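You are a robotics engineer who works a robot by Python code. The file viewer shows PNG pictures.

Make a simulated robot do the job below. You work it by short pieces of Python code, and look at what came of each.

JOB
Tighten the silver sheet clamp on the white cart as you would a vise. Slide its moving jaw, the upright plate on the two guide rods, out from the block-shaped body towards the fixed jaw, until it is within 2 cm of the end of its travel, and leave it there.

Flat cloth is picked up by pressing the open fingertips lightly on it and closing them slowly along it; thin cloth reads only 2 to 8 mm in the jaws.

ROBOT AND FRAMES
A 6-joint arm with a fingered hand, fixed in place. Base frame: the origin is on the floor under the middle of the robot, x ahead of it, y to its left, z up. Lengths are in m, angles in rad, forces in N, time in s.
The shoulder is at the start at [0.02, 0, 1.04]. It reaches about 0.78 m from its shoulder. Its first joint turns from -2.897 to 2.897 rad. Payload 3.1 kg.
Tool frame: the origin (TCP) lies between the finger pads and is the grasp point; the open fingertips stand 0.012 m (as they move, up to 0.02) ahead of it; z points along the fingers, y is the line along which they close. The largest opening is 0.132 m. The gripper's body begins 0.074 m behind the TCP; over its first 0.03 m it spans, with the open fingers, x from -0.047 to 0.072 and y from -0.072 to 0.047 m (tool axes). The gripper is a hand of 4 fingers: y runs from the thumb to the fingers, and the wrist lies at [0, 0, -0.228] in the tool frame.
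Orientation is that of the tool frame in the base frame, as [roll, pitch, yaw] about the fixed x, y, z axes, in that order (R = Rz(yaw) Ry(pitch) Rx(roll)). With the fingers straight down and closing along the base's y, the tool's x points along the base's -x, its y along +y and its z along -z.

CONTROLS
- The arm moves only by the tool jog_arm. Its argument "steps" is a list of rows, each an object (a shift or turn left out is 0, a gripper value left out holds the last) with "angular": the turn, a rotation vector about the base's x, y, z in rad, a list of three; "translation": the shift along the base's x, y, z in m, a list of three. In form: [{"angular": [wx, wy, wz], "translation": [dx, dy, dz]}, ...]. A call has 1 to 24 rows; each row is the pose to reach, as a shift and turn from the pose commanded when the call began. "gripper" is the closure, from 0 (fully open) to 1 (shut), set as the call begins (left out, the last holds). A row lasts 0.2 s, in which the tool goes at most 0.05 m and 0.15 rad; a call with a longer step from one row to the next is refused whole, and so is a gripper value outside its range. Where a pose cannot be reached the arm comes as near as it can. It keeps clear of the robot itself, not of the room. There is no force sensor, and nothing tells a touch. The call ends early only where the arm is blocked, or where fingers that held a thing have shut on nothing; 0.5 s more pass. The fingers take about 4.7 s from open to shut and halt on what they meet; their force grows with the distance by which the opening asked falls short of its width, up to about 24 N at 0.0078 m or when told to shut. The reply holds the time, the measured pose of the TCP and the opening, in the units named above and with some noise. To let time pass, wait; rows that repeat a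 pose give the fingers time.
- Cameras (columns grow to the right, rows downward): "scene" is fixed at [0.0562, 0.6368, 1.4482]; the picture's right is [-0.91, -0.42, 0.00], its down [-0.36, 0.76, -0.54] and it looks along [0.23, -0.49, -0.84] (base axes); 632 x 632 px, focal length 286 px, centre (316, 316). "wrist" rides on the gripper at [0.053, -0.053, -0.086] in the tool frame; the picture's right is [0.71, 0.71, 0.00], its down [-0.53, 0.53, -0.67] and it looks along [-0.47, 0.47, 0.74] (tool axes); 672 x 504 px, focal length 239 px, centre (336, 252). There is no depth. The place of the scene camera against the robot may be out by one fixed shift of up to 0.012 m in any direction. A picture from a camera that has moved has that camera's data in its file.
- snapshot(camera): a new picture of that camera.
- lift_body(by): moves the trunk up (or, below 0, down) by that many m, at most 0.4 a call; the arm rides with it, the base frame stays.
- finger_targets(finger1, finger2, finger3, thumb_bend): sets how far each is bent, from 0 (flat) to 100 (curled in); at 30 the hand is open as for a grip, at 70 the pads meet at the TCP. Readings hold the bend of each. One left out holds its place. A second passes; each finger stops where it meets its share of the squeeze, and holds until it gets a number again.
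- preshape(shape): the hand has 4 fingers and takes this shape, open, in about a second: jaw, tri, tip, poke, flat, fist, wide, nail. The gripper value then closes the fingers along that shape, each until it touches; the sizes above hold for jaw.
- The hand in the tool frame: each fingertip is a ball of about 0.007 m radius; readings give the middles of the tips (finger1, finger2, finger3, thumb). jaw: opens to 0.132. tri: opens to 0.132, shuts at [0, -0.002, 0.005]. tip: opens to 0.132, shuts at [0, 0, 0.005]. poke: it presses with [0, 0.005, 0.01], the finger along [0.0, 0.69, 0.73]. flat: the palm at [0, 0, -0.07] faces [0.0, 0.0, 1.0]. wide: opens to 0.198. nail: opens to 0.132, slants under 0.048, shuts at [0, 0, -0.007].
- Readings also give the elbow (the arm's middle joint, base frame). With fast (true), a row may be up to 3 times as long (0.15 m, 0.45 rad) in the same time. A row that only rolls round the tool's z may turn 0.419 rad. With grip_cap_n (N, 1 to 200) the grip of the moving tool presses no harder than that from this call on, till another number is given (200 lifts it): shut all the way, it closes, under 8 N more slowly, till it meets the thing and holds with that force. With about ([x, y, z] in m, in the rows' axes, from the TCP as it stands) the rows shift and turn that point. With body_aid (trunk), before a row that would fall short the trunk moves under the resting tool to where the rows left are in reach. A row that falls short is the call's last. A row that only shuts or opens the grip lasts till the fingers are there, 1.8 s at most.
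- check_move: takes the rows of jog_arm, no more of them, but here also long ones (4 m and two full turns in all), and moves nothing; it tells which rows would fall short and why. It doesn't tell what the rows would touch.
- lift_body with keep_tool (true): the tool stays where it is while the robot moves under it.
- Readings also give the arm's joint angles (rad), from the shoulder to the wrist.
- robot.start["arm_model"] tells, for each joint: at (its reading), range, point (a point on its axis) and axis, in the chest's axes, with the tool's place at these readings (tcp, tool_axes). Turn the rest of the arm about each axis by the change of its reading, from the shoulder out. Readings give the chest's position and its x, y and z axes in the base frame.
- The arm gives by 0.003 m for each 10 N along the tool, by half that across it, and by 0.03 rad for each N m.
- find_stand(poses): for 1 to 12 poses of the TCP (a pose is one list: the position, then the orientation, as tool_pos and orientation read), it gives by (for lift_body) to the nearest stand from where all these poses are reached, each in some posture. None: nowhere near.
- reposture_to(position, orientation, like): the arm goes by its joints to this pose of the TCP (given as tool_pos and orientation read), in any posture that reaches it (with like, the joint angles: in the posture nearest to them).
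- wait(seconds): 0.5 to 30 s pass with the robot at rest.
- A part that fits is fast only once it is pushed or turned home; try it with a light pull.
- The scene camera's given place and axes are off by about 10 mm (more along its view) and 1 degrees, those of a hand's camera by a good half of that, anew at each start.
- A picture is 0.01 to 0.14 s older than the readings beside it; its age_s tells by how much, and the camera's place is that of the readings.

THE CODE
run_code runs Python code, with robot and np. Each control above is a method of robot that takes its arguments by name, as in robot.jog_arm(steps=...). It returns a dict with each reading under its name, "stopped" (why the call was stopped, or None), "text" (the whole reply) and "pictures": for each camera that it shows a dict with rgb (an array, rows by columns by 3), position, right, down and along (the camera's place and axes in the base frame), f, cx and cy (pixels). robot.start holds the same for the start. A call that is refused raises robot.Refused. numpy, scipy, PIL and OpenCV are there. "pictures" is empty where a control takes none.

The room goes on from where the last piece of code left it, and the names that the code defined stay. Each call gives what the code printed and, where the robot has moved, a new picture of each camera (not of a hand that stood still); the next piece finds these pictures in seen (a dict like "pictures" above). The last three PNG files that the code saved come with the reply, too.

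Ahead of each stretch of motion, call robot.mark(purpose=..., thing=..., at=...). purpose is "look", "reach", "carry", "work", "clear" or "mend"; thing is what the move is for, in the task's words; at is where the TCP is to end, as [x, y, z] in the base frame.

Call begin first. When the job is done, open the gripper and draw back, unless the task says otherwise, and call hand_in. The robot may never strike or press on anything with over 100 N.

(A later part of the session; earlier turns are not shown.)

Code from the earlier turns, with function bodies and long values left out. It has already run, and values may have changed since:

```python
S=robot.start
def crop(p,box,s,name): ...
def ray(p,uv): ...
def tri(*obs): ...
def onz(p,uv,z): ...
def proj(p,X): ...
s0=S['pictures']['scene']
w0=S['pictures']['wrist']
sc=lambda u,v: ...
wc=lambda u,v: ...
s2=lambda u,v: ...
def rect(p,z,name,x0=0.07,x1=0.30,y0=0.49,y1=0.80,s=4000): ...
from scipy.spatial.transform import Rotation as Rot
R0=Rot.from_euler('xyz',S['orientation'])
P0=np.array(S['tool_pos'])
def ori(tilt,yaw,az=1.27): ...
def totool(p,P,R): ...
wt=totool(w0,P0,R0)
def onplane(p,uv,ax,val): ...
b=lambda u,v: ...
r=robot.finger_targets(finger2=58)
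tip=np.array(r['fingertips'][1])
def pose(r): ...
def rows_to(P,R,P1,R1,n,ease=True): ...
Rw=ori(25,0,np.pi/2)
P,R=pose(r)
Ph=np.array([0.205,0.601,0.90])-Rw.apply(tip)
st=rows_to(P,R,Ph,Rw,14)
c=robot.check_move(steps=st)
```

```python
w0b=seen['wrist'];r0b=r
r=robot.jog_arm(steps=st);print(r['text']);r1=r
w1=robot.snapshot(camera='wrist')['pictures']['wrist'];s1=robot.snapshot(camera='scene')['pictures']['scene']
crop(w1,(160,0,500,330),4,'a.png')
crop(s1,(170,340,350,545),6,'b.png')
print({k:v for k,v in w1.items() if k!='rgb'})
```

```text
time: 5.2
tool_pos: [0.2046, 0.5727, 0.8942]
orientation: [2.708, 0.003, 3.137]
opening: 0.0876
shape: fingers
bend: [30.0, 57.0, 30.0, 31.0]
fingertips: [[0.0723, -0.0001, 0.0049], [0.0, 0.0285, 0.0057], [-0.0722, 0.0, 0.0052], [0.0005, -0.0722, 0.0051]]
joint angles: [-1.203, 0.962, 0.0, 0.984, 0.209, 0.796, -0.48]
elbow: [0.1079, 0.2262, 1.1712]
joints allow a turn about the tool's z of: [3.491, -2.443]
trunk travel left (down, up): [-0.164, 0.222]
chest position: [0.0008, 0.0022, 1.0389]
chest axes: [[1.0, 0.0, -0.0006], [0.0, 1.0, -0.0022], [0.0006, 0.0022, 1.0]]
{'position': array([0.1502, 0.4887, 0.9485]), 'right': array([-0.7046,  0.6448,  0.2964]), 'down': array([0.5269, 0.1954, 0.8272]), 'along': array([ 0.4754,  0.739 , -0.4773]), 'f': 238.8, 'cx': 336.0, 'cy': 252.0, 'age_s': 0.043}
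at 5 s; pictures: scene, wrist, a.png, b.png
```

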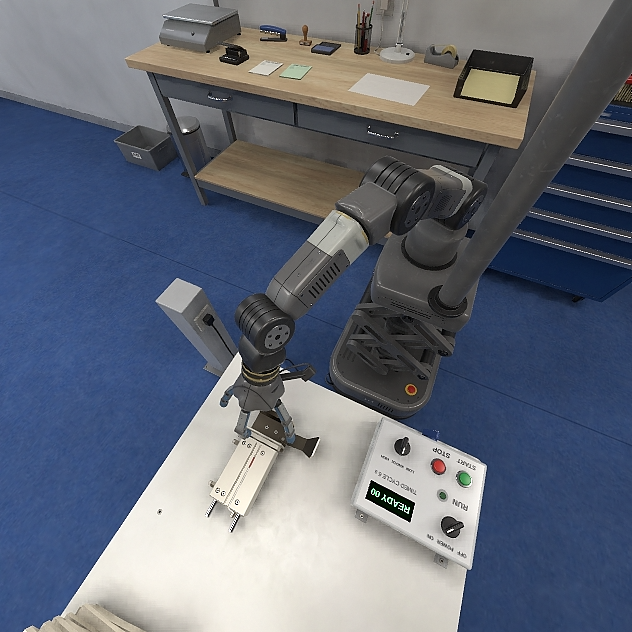

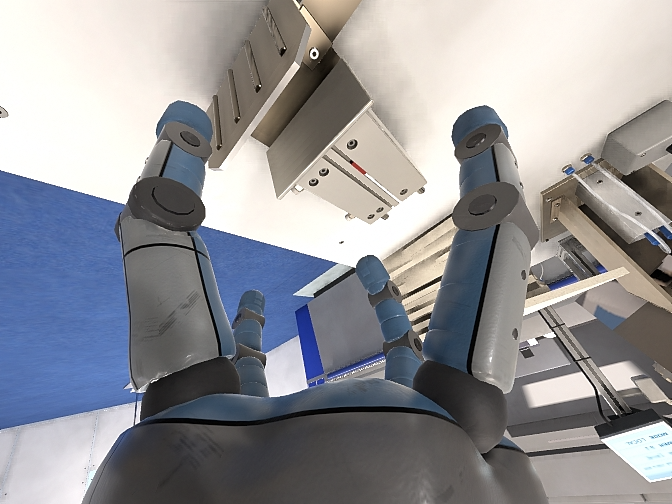

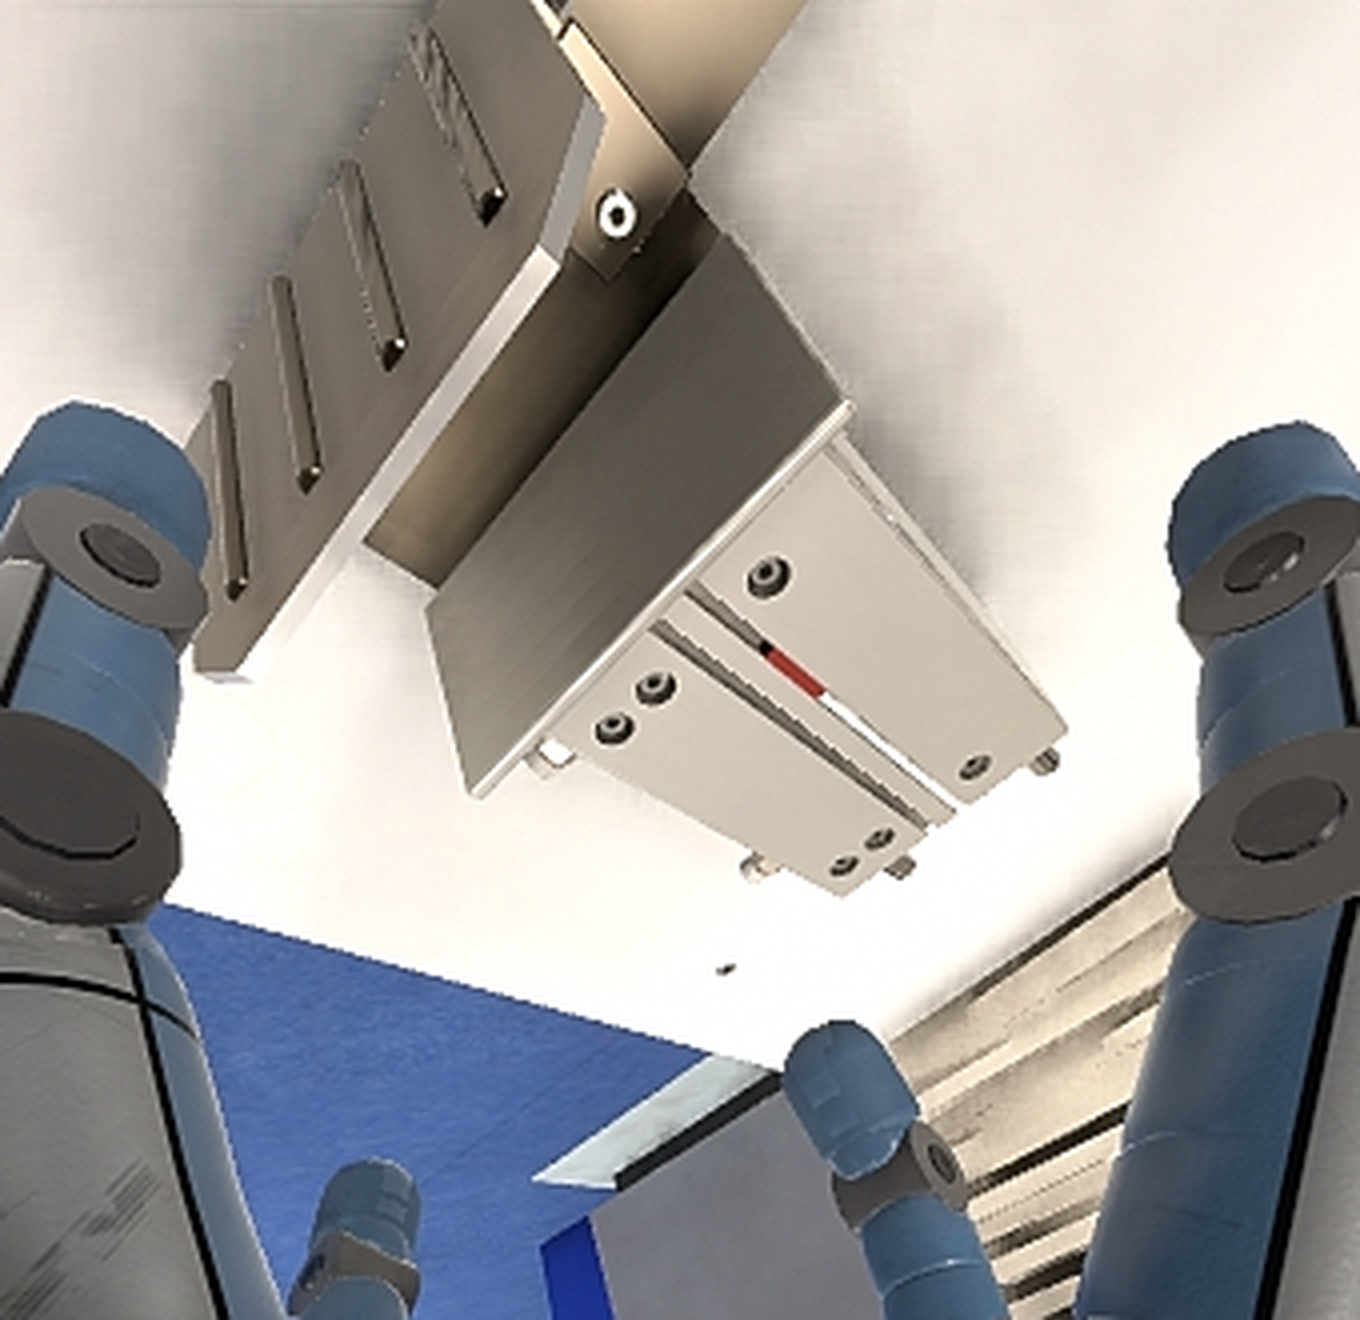

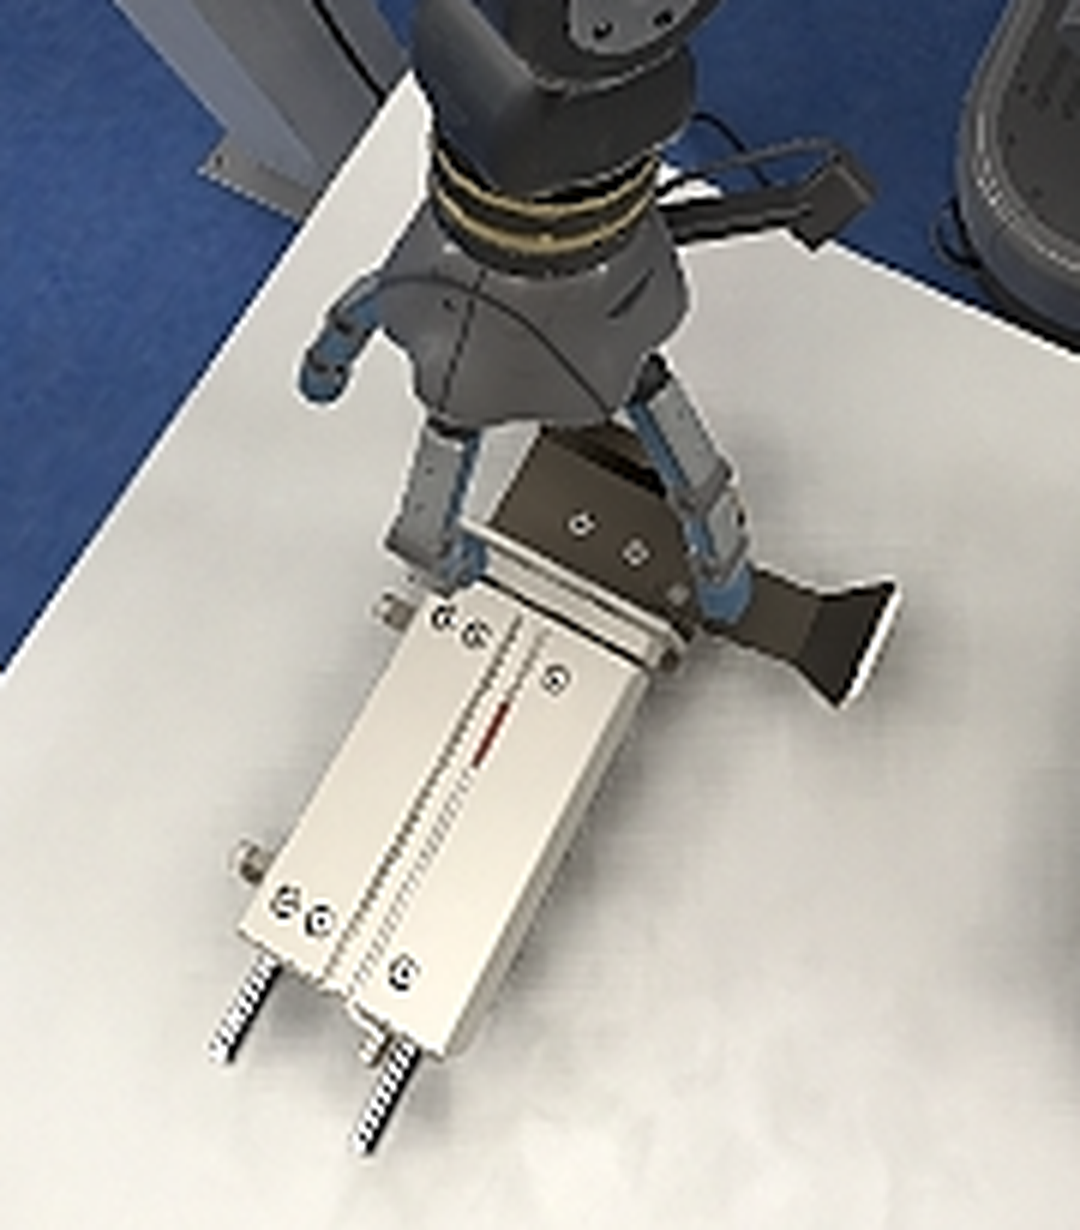

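```python
from scipy.optimize import least_squares
a1=lambda u,v:(160+u/4,v/4);b1=lambda u,v:(170+u/6,340+v/6);h0=lambda u,v:(235+u/9,150+v/9)
P1,R1=pose(r1)
def corr(p,x,R=None):
    q=dict(p);dp=x[:3];w=x[3:6]
    if R is not None: dp=R.apply(dp);w=R.apply(w)
    q['position']=p['position']+dp
    for k in('right','down','along'):q[k]=Rot.from_rotvec(w).apply(p[k])
    return q
pts={'scr1':{'s':sc(330,820),'w0':wc(517,890),'w1':a1(975,766)},
'scr2':{'s':sc(232,760),'w0':wc(378,945),'w1':a1(878,838)},
'scr3':{'s':sc(193,738),'w0':wc(325,966),'w1':a1(843,865)},
'scr4':{'s':sc(508,478),'w1':a1(769,577)},'scr5':{'s':sc(415,425),'w1':a1(655,688)},'scr6':{'s':sc(379,405),'w1':a1(614,728)},
'red2':{'s':sc(415,580),'w0':wc(408,795),'w1':a1(820,694)},
'bc1':{'s':sc(378,918),'w0':wc(630,872),'w1':a1(1068,732)},'bc2':{'s':sc(138,770),'w0':wc(290,998),'w1':a1(842,897)},
'mvR':{'s':s2(618,632),'w0':wc(622,610),'w1':a1(851,404)},'mvL':{'s':s2(155,388),'w1':a1(476,797)},
'fxR':{'s':s2(745,335),'w0':wc(547,543),'w1':a1(548,257)},'fxL':{'s':s2(350,125),'w1':a1(245,675)},
'fxR2':{'w0':wc(568,475),'w1':a1(595,105)},
'hole':{'s':(159.5,512),'w1':a1(725,969)},'basescr':{'s':s2(634,563),'w1':a1(617,214)},
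'rib1':{'w0':wc(470,508),'w1':a1(492,205)},'rib2':{'w0':wc(360,560),'w1':a1(394,352)}}
T0=S['fingertips'];T1=r1['fingertips']
known=[('s',P0+R0.apply(T0[0]),h0(722,843)),('s',P0+R0.apply(T0[1]),h0(298,950)),('s',P0+R0.apply(T0[2]),h0(193,663)),
('s',P1+R1.apply(T1[0]),b1(727,598)),('s',P1+R1.apply(T1[1]),b1(467,560)),('s',P1+R1.apply(T1[2]),b1(322,383)),
('w1',P1+R1.apply(T1[1]),a1(838,1075)),('w1',P1+R1.apply(T1[2]),a1(370,1205)),('w1',P1+R1.apply(T1[3]),a1(105,505)),('w1',P1+R1.apply(T1[0]),a1(1268,520)),('w0',P0+R0.apply(T0[1]),b(875,668))]
names=list(pts);cams0={'s':s0,'w0':w0,'w1':w1}
X0=[tri(*[(cams0[c],uv) for c,uv in pts[n].items()])[0] for n in names]
def res(x):
    C={'s':corr(s0,x[:6]),'w0':corr(w0,x[6:12],R0),'w1':corr(w1,x[6:12],R1)}
    e=[x[:3]/.01,x[3:6]/.017,x[6:9]/.005,x[9:12]/.01]
    for i,n in enumerate(names):
        for c,uv in pts[n].items(): e.append((proj(C[c],x[12+3*i:15+3*i])-uv)/.6)
    for c,X,uv in known:e.append((proj(C[c],X)-uv)/(0.7 if c=='s' else 1.5))
    return np.concatenate(e)
sol=least_squares(res,np.r_[np.zeros(12),np.ravel(X0)],loss='soft_l1');xs=sol.x[:6];xw=sol.x[6:12]
print(xs,xw,np.std(res(sol.x)))
XX={n:sol.x[12+3*i:15+3*i] for i,n in enumerate(names)}
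for n,x0 in zip(names,X0):print(n,XX[n],x0)
W1=corr(w1,xw,R1)
zf=XX['fxR'][2];zm=XX['mvR'][2]
print('fixed top edge',onz(W1,a1(538,247),zf),onz(W1,a1(559,266),zf),'moving',onz(W1,a1(846,399),zm),onz(W1,a1(856,409),zm))
print([P1+R1.apply(t) for t in T1])
```

```text
[-0.0011 -0.0108 -0.0008  0.0215  0.0041  0.0039] [-0.      0.0012 -0.0023  0.0018 -0.0037 -0.0142] 1.0851498961809758
scr1 [0.1852 0.7099 0.7986] [0.1892 0.7072 0.7983]
scr2 [0.2172 0.7097 0.7985] [0.2212 0.7072 0.7977]
scr3 [0.23   0.7101 0.7984] [0.234  0.7076 0.7973]
scr4 [0.185  0.6165 0.7987] [0.1863 0.613  0.8003]
scr5 [0.2166 0.616  0.7991] [0.2182 0.6128 0.7994]
scr6 [0.2293 0.616  0.7992] [0.231  0.6129 0.7988]
red2 [0.1964 0.651  0.7979] [0.1996 0.6484 0.7976]
bc1 [0.1626 0.7231 0.7984] [0.1664 0.7202 0.7984]
bc2 [0.2401 0.7233 0.7974] [0.2442 0.7209 0.7958]
mvR [0.1551 0.5877 0.8183] [0.1579 0.5848 0.8192]
mvL [0.2454 0.5872 0.8202] [0.2477 0.5847 0.8181]
fxR [0.1686 0.5376 0.8317] [0.1665 0.536  0.83  ]
fxL [0.2334 0.5368 0.8329] [0.2363 0.5339 0.8305]
fxR2 [0.1568 0.5377 0.819 ] [0.1583 0.5391 0.8161]
hole [0.3303 0.7988 0.7434] [0.3326 0.7941 0.7418]
basescr [0.1673 0.5717 0.7598] [0.1674 0.5676 0.7678]
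rib1 [0.1715 0.5356 0.8169] [0.1732 0.5371 0.8137]
rib2 [0.1912 0.5356 0.817 ] [0.193  0.5371 0.8128]
fixed top edge [0.1687 0.5362 0.8317] [0.1685 0.539  0.8317] moving [0.1551 0.5867 0.8183] [0.1549 0.5891 0.8183]
[array([0.1323, 0.575 , 0.8895]), array([0.2047, 0.601 , 0.901 ]), array([0.2768, 0.5746, 0.8897]), array([0.2039, 0.5093, 0.8592])]
at 5 s; pictures: none, as the robot has not moved
```

```python
P,R=pose(r)
Pd=np.array([0.201,0.604,0.810])-Rw.apply(tip)
st=rows_to(P,Rw,Pd,Rw,7)
c=robot.check_move(steps=st);print(c['text'])
if 'every row' in c['text']:
    robot.mark(purpose='reach',thing='moving jaw of the sheet clamp',at=Pd.tolist())
    r=robot.jog_arm(steps=st);print(r['text']);r2=r
    P2,R2=pose(r);print([P2+R2.apply(t) for t in r['fingertips']])
    w2=robot.snapshot(camera='wrist')['pictures']['wrist'];sc2=robot.snapshot(camera='scene')['pictures']['scene']
    crop(w2,(200,80,520,400),4,'a.png')
    crop(sc2,(170,340,350,545),6,'b.png')
```

```text
every row is in reach
fingertips at the last pose, as now bent (base frame): [[0.129, 0.579, 0.797], [0.201, 0.604, 0.809], [0.273, 0.578, 0.798], [0.201, 0.513, 0.767]]
time: 6.9
tool_pos: [0.1998, 0.5775, 0.8002]
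orientation: [2.706, 0.003, 3.135]
opening: 0.0876
shape: fingers
bend: [30.0, 57.0, 30.0, 31.0]
fingertips: [[0.0723, -0.0001, 0.0049], [0.0, 0.0285, 0.0057], [-0.0722, 0.0, 0.0052], [0.0005, -0.0722, 0.0051]]
joint angles: [-1.213, 1.145, 0.0, 0.976, 0.251, 0.623, -0.529]
elbow: [0.1136, 0.2469, 1.1238]
joints allow a turn about the tool's z of: [3.491, -2.443]
trunk travel left (down, up): [-0.164, 0.222]
chest position: [0.0009, 0.0022, 1.0389]
chest axes: [[1.0, 0.0, -0.0007], [0.0, 1.0, -0.0023], [0.0007, 0.0023, 1.0]]
[array([0.1275, 0.58  , 0.7955]), array([0.2   , 0.6057, 0.8071]), array([0.272 , 0.5792, 0.7957]), array([0.199 , 0.5142, 0.7651])]
at 7 s; pictures: scene, wrist, a.png, b.png
```

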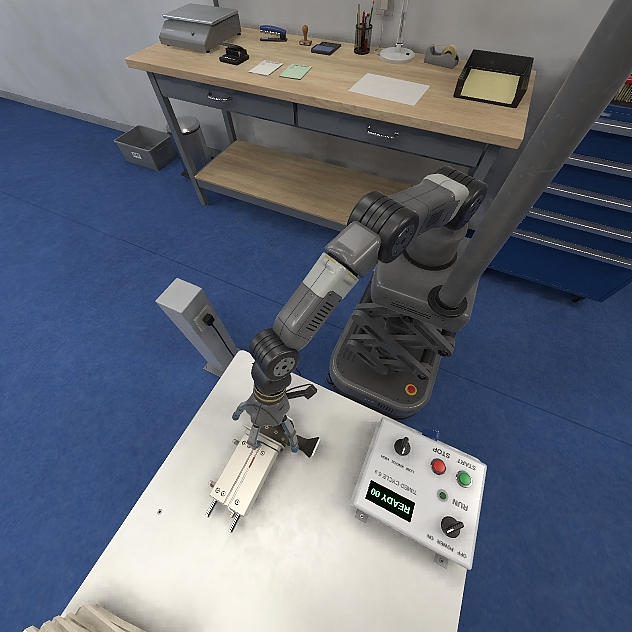

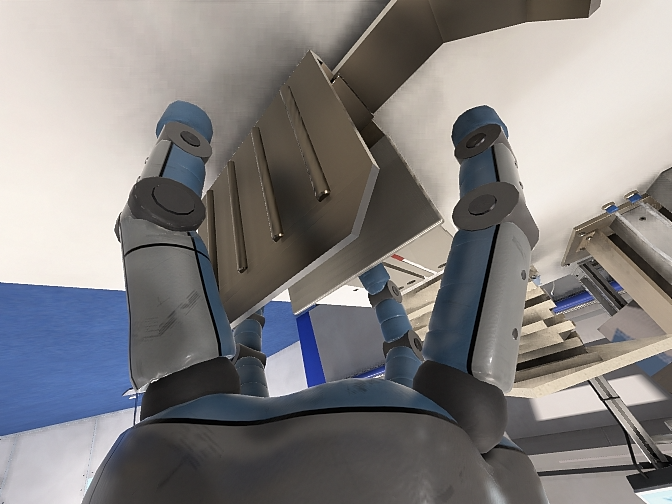

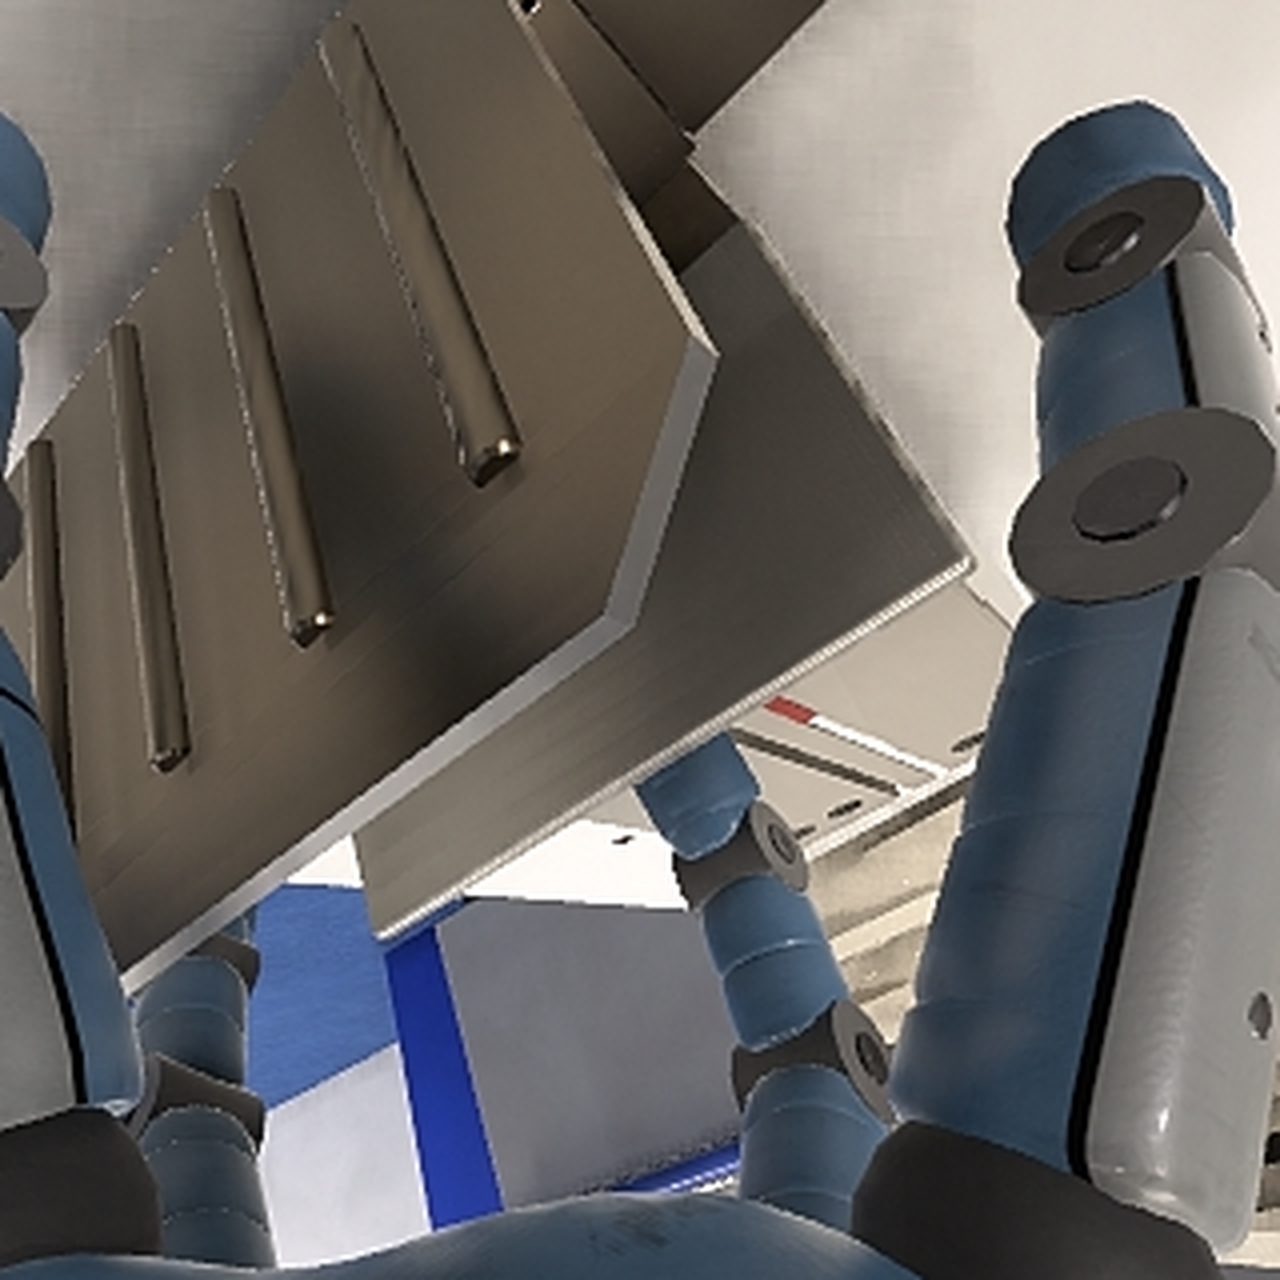

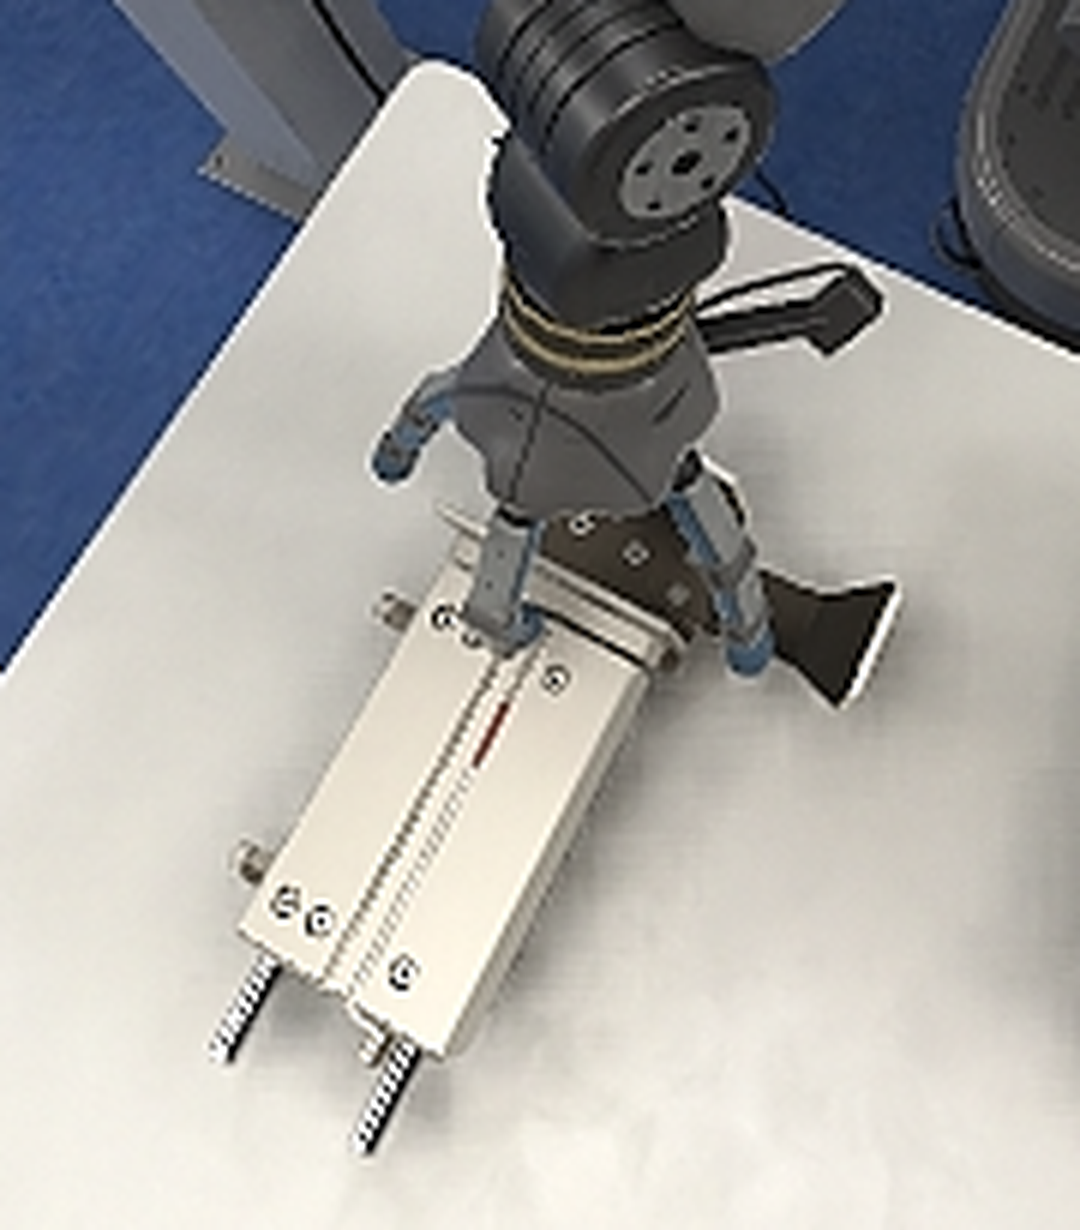

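```python
a2=lambda u,v:(200+u/4,80+v/4)
W2=corr(w2,xw,R2)
mR=tri((W1,a1(851,404)),(W2,a2(971,565)));mL=tri((W1,a1(476,797)),(W2,a2(381,943)))
print(mR,mL,tri((W1,a1(559,266)),(W2,a2(634,626))))
assert abs(mR[0][1]-0.5877)<0.004 and abs(mR[0][2]-0.819)<0.004
Pe=P2+np.array([0,-0.048,0.002])
st=rows_to(P2,Rw,Pe,Rw,14)
robot.mark(purpose='work',thing='moving jaw of the sheet clamp',at=Pe.tolist())
r=robot.jog_arm(steps=st);print(r['text']);r3=r
P3,R3=pose(r);print([P3+R3.apply(t) for t in r['fingertips']])
w3=robot.snapshot(camera='wrist')['pictures']['wrist'];sc3=robot.snapshot(camera='scene')['pictures']['scene']
crop(w3,(200,80,520,400),4,'a.png')
crop(sc3,(170,340,350,545),6,'b.png')
```

```text
(array([0.1554, 0.5891, 0.8167]), [0.00028145394588793073, 0.0002814539458878716]) (array([0.2466, 0.5883, 0.8185]), [0.000218749044749952, 0.00021874904474997308]) (array([0.1686, 0.5394, 0.8309]), [7.416738589452011e-05, 7.416738589458454e-05])
time: 9.9
tool_pos: [0.2015, 0.5298, 0.8035]
orientation: [2.708, 0.003, 3.137]
opening: 0.0875
shape: fingers
bend: [30.0, 60.0, 30.0, 31.0]
fingertips: [[0.0723, -0.0001, 0.0049], [0.0007, 0.0241, 0.0033], [-0.0722, 0.0, 0.0052], [0.0005, -0.0722, 0.0051]]
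joint angles: [-1.176, 0.96, 0.0, 1.351, 0.372, 0.452, -0.696]
elbow: [0.1141, 0.2215, 1.1702]
joints allow a turn about the tool's z of: [3.665, -2.269]
trunk travel left (down, up): [-0.164, 0.222]
chest position: [0.0009, 0.0026, 1.0389]
chest axes: [[1.0, 0.0, -0.0007], [0.0, 1.0, -0.0027], [0.0007, 0.0027, 1.0]]
[array([0.1292, 0.5321, 0.7988]), array([0.2009, 0.5531, 0.8106]), array([0.2737, 0.5317, 0.799 ]), array([0.2008, 0.4664, 0.7685])]
at 10 s; pictures: scene, wrist, a.png, b.png
```

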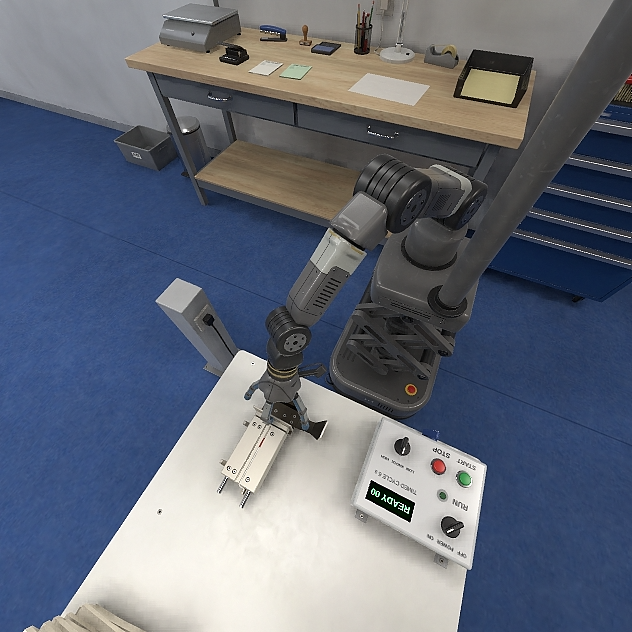

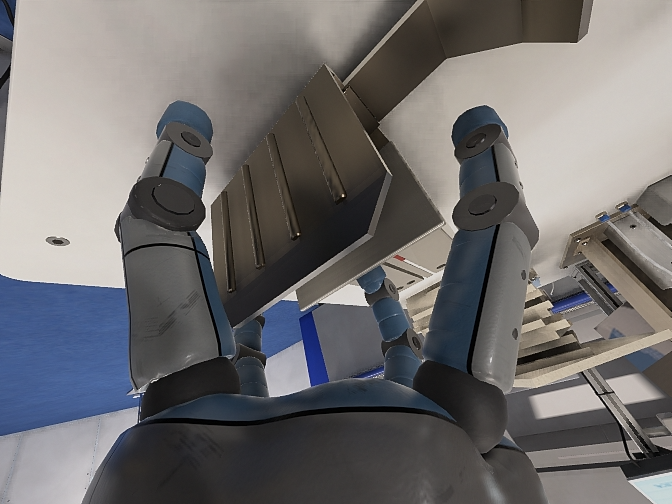

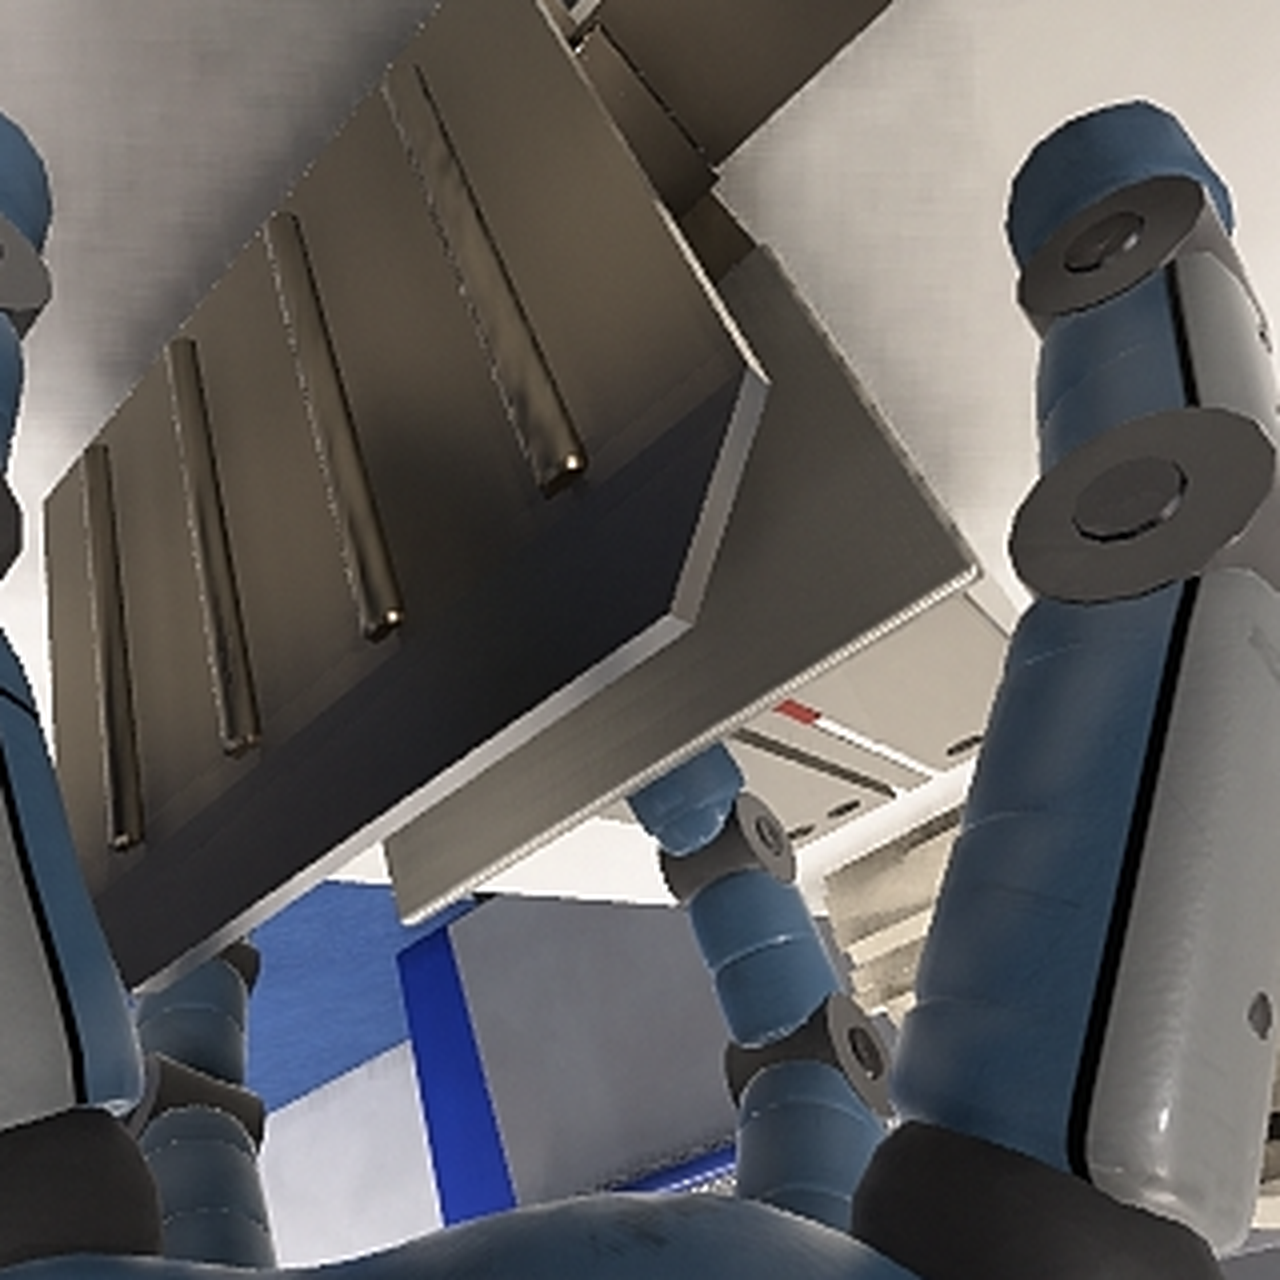

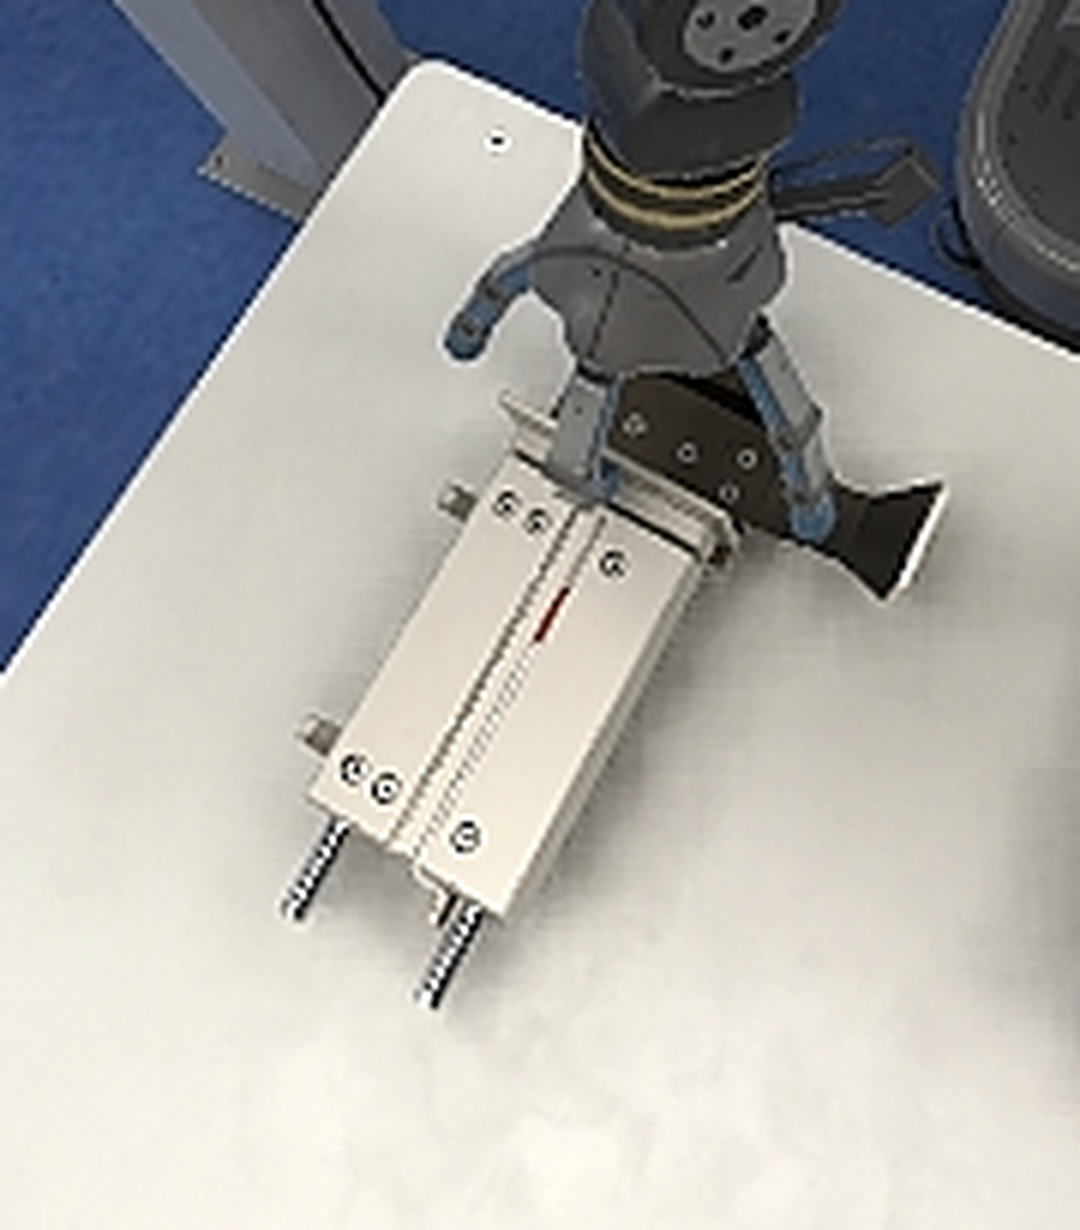

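```python
SC=corr(s0,xs);W3=corr(w3,xw,R3)
for n,uv in dict(scr1=b1(466,837),scr2=b1(385,789),scr3=b1(354,770),scr4=b1(612,563),scr6=b1(506,504)).items():
    print(n,onz(SC,uv,XX[n][2])-XX[n])
print('before',onz(W2,a2(971,565),0.8175),onz(W2,a2(381,943),0.8175),onz(W2,a2(634,626),0.831))
print('now',onz(W3,a2(982,573),0.8175),onz(W3,a2(405,927),0.8175),onz(W3,a2(694,624),0.831))
tip3=np.array(r3['fingertips'][1])
for tilt in (8,10,12,14):
    R=ori(tilt,0,np.pi/2);p=np.array([0.201,0.557,0.810])-R.apply(tip3)
    print(tilt,p,robot.check_move(steps=rows_to(P3,Rw,p,R,5))['text'])
```

```text
scr1 [ 0.0022 -0.0404  0.    ]
scr2 [ 0.0021 -0.0405  0.    ]
scr3 [ 0.0019 -0.0412  0.    ]
scr4 [ 0.0009 -0.0408  0.    ]
scr6 [ 0.001  -0.0413  0.    ]
before [0.1555 0.5873 0.8175] [0.2492 0.5905 0.8175] [0.1684 0.5392 0.831 ]
now [0.1555 0.5485 0.8175] [0.2505 0.5481 0.8175] [0.1683 0.4994 0.831 ]
8 [0.2017 0.5327 0.8099] every row is in reach
fingertips at the last pose, as now bent (base frame): [[0.129, 0.532, 0.805], [0.202, 0.556, 0.81], [0.273, 0.532, 0.806], [0.201, 0.46, 0.795]]
10 [0.2017 0.5327 0.8091] every row is in reach
fingertips at the last pose, as now bent (base frame): [[0.129, 0.532, 0.805], [0.202, 0.556, 0.81], [0.273, 0.532, 0.805], [0.201, 0.46, 0.792]]
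12 [0.2017 0.5327 0.8082] every row is in reach
fingertips at the last pose, as now bent (base frame): [[0.129, 0.533, 0.804], [0.202, 0.556, 0.81], [0.273, 0.532, 0.804], [0.201, 0.461, 0.789]]
14 [0.2017 0.5328 0.8074] every row is in reach
fingertips at the last pose, as now bent (base frame): [[0.129, 0.533, 0.803], [0.202, 0.556, 0.81], [0.273, 0.533, 0.803], [0.201, 0.462, 0.785]]
at 10 s; pictures: scene, wrist
```

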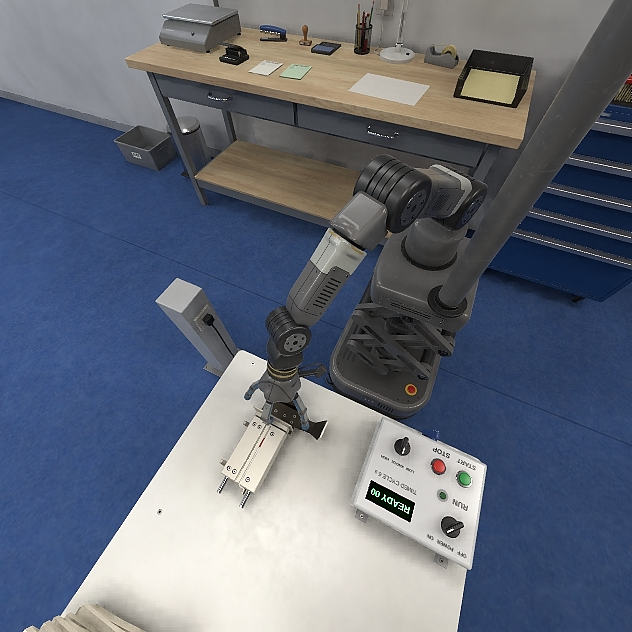

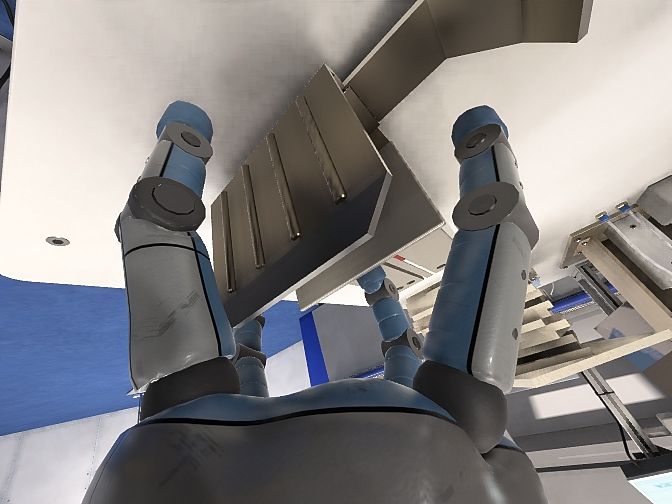

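```python
Rq=ori(10,0,np.pi/2);Pq=np.array([0.2015,0.5355,0.809])
robot.mark(purpose='mend',thing='sheet clamp',at=Pq.tolist())
r=robot.jog_arm(steps=rows_to(P3,Rw,Pq,Rq,5));print(r['text'])
P,R=pose(r);tp=[P+R.apply(t) for t in r['fingertips']];print(tp)
assert r['stopped'] is None and 0.806<tp[1][2]<0.8135
robot.mark(purpose='work',thing='moving jaw of the sheet clamp',at=Pq.tolist())
r=robot.finger_targets(finger2=63,thumb_bend=70);print(r['text']);r4=r
P4,R4=pose(r);print([P4+R4.apply(t) for t in r['fingertips']])
w4=robot.snapshot(camera='wrist')['pictures']['wrist'];sc4=robot.snapshot(camera='scene')['pictures']['scene']
crop(w4,(200,80,520,400),4,'a.png')
crop(sc4,(170,340,350,545),6,'b.png')
```

```text
time: 11.3
tool_pos: [0.2022, 0.5335, 0.8082]
orientation: [2.97, 0.001, -3.14]
opening: 0.0875
shape: fingers
bend: [30.0, 64.0, 30.0, 31.0]
fingertips: [[0.0723, -0.0001, 0.0049], [0.0, 0.0199, 0.0018], [-0.0722, 0.0, 0.0052], [0.0005, -0.0722, 0.0051]]
joint angles: [-1.22, 1.161, 0.0, 0.843, 0.072, 0.976, -0.387]
elbow: [0.1089, 0.247, 1.1184]
joints allow a turn about the tool's z of: [3.316, -2.618]
trunk travel left (down, up): [-0.164, 0.222]
chest position: [0.0009, 0.0023, 1.0389]
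chest axes: [[1.0, 0.0, -0.0007], [0.0, 1.0, -0.0024], [0.0007, 0.0024, 1.0]]
[array([0.1299, 0.5341, 0.8033]), array([0.2022, 0.5534, 0.8098]), array([0.2744, 0.5345, 0.8031]), array([0.2018, 0.4632, 0.7908])]
time: 12.5
tool_pos: [0.2006, 0.5335, 0.8079]
orientation: [2.97, 0.0, -3.14]
opening: 0.0619
shape: fingers
bend: [30.0, 60.0, 30.0, 62.0]
fingertips: [[0.0723, -0.0001, 0.0049], [-0.0001, 0.0238, 0.0038], [-0.0722, 0.0, 0.0052], [-0.0004, -0.0262, 0.009]]
joint angles: [-1.22, 1.161, 0.0, 0.848, 0.072, 0.972, -0.387]
elbow: [0.1089, 0.247, 1.1184]
trunk travel left (down, up): [-0.164, 0.222]
chest position: [0.0009, 0.0019, 1.0389]
chest axes: [[1.0, 0.0, -0.0007], [0.0, 1.0, -0.002], [0.0007, 0.002, 1.0]]
[array([0.1283, 0.5341, 0.8031]), array([0.2007, 0.5576, 0.8082]), array([0.2728, 0.5345, 0.8028]), array([0.201 , 0.5092, 0.7946])]
at 13 s; pictures: scene, wrist, a.png, b.png
```

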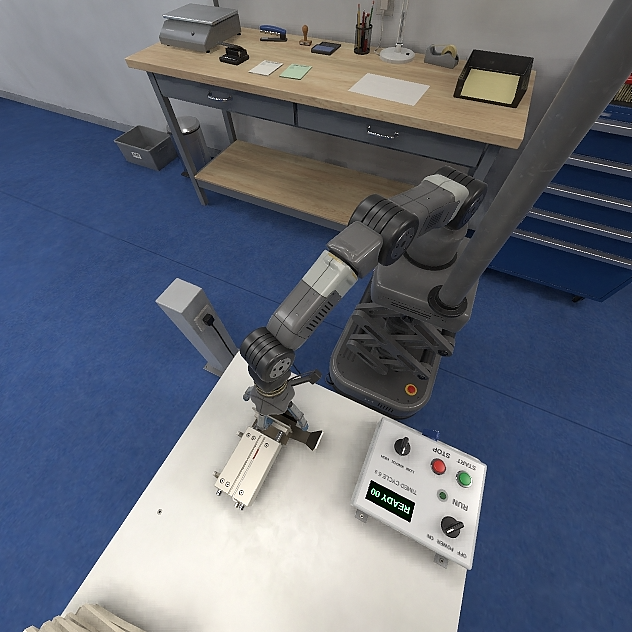

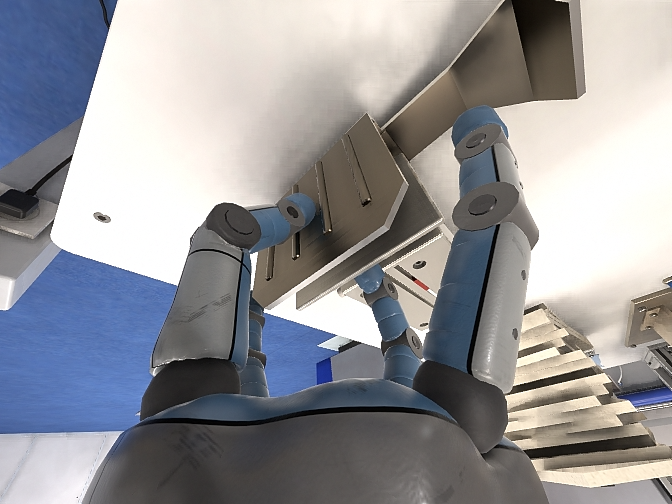

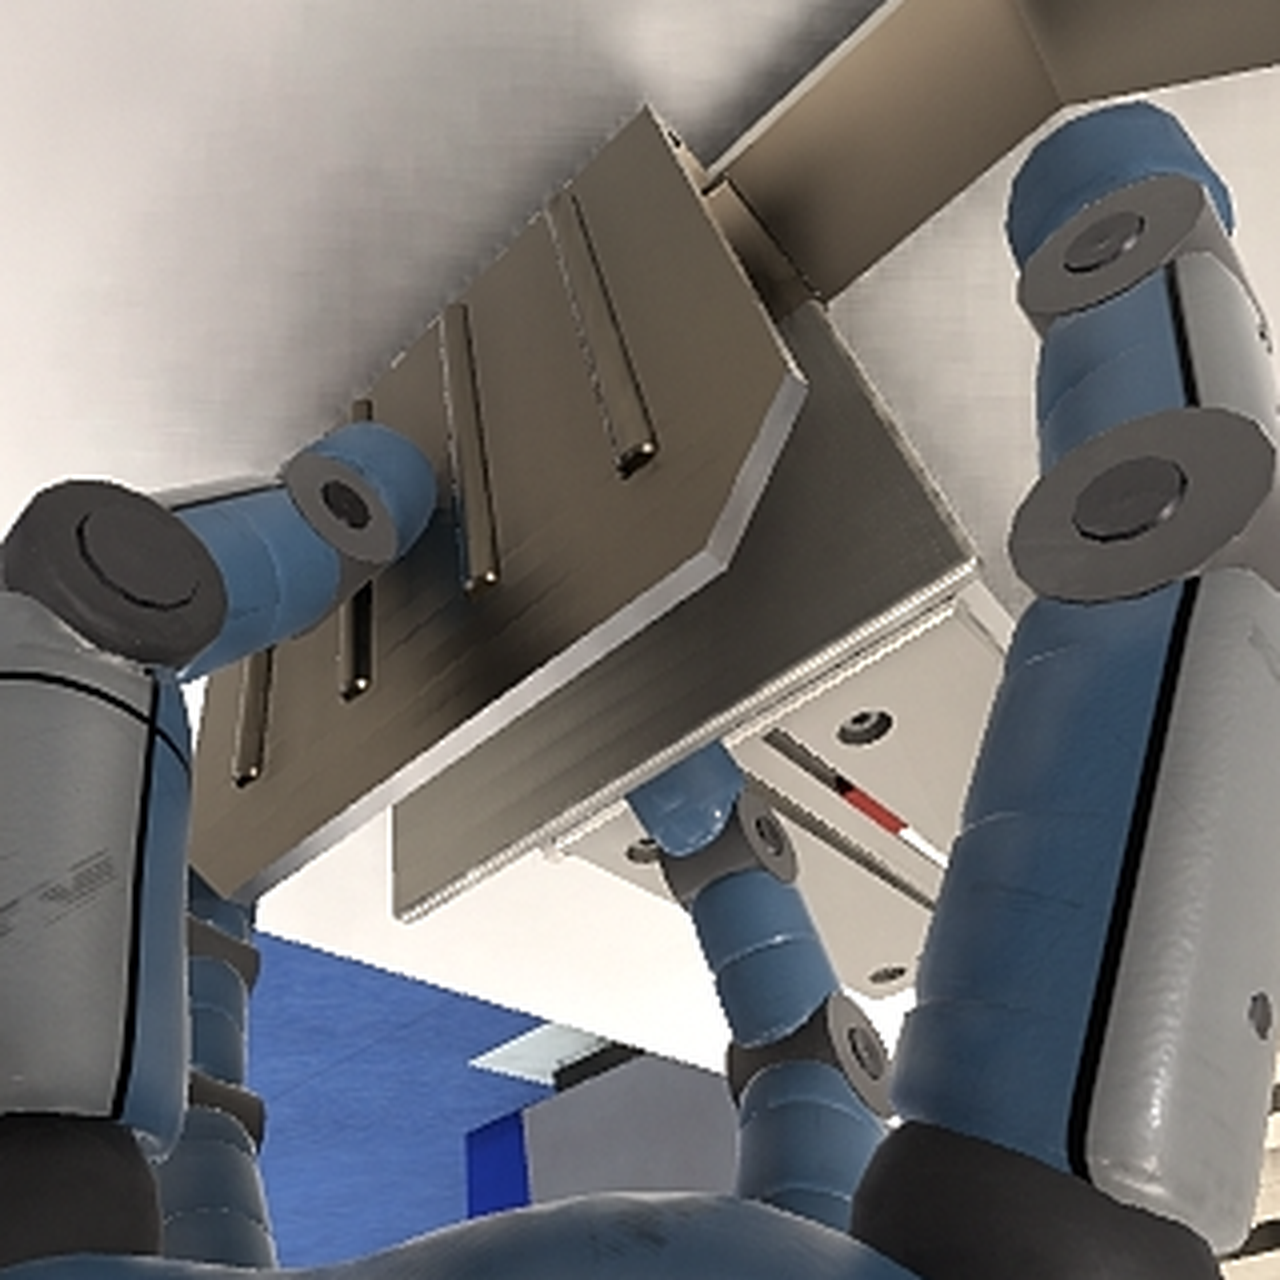

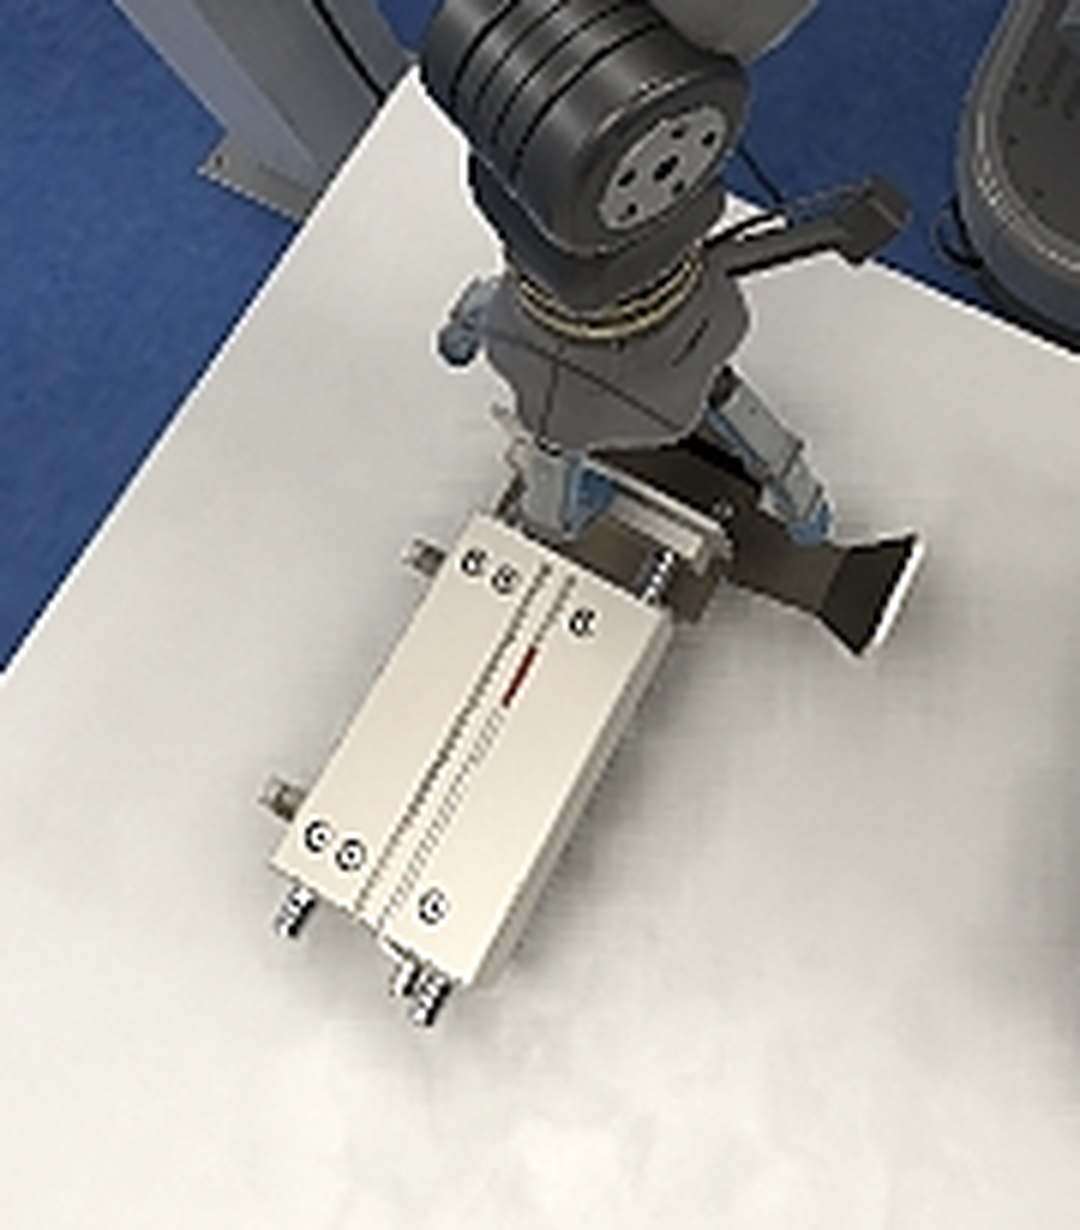

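```python
q=robot.snapshot(camera='wrist');print(q['text'])
W4=corr(w4,xw,R4)
print('now',onz(W4,a2(978,567),0.8175),onz(W4,a2(402,920),0.8175),onz(W4,a2(726,568),0.831))
for n,uv in dict(scr1=b1(432,906),scr3=b1(318,836),scr4=b1(582,623),scr6=b1(474,562)).items():
    print(n,onz(SC,uv,XX[n][2])-XX[n])
```

```text
taken
now [0.155  0.5518 0.8175] [0.2463 0.5509 0.8175] [0.1678 0.5185 0.831 ]
scr1 [ 0.0018 -0.0192  0.    ]
scr3 [ 0.0017 -0.02   -0.    ]
scr4 [ 0.0006 -0.0194  0.    ]
scr6 [ 0.001  -0.0198  0.    ]
at 13 s; pictures: none, as the robot has not moved
```

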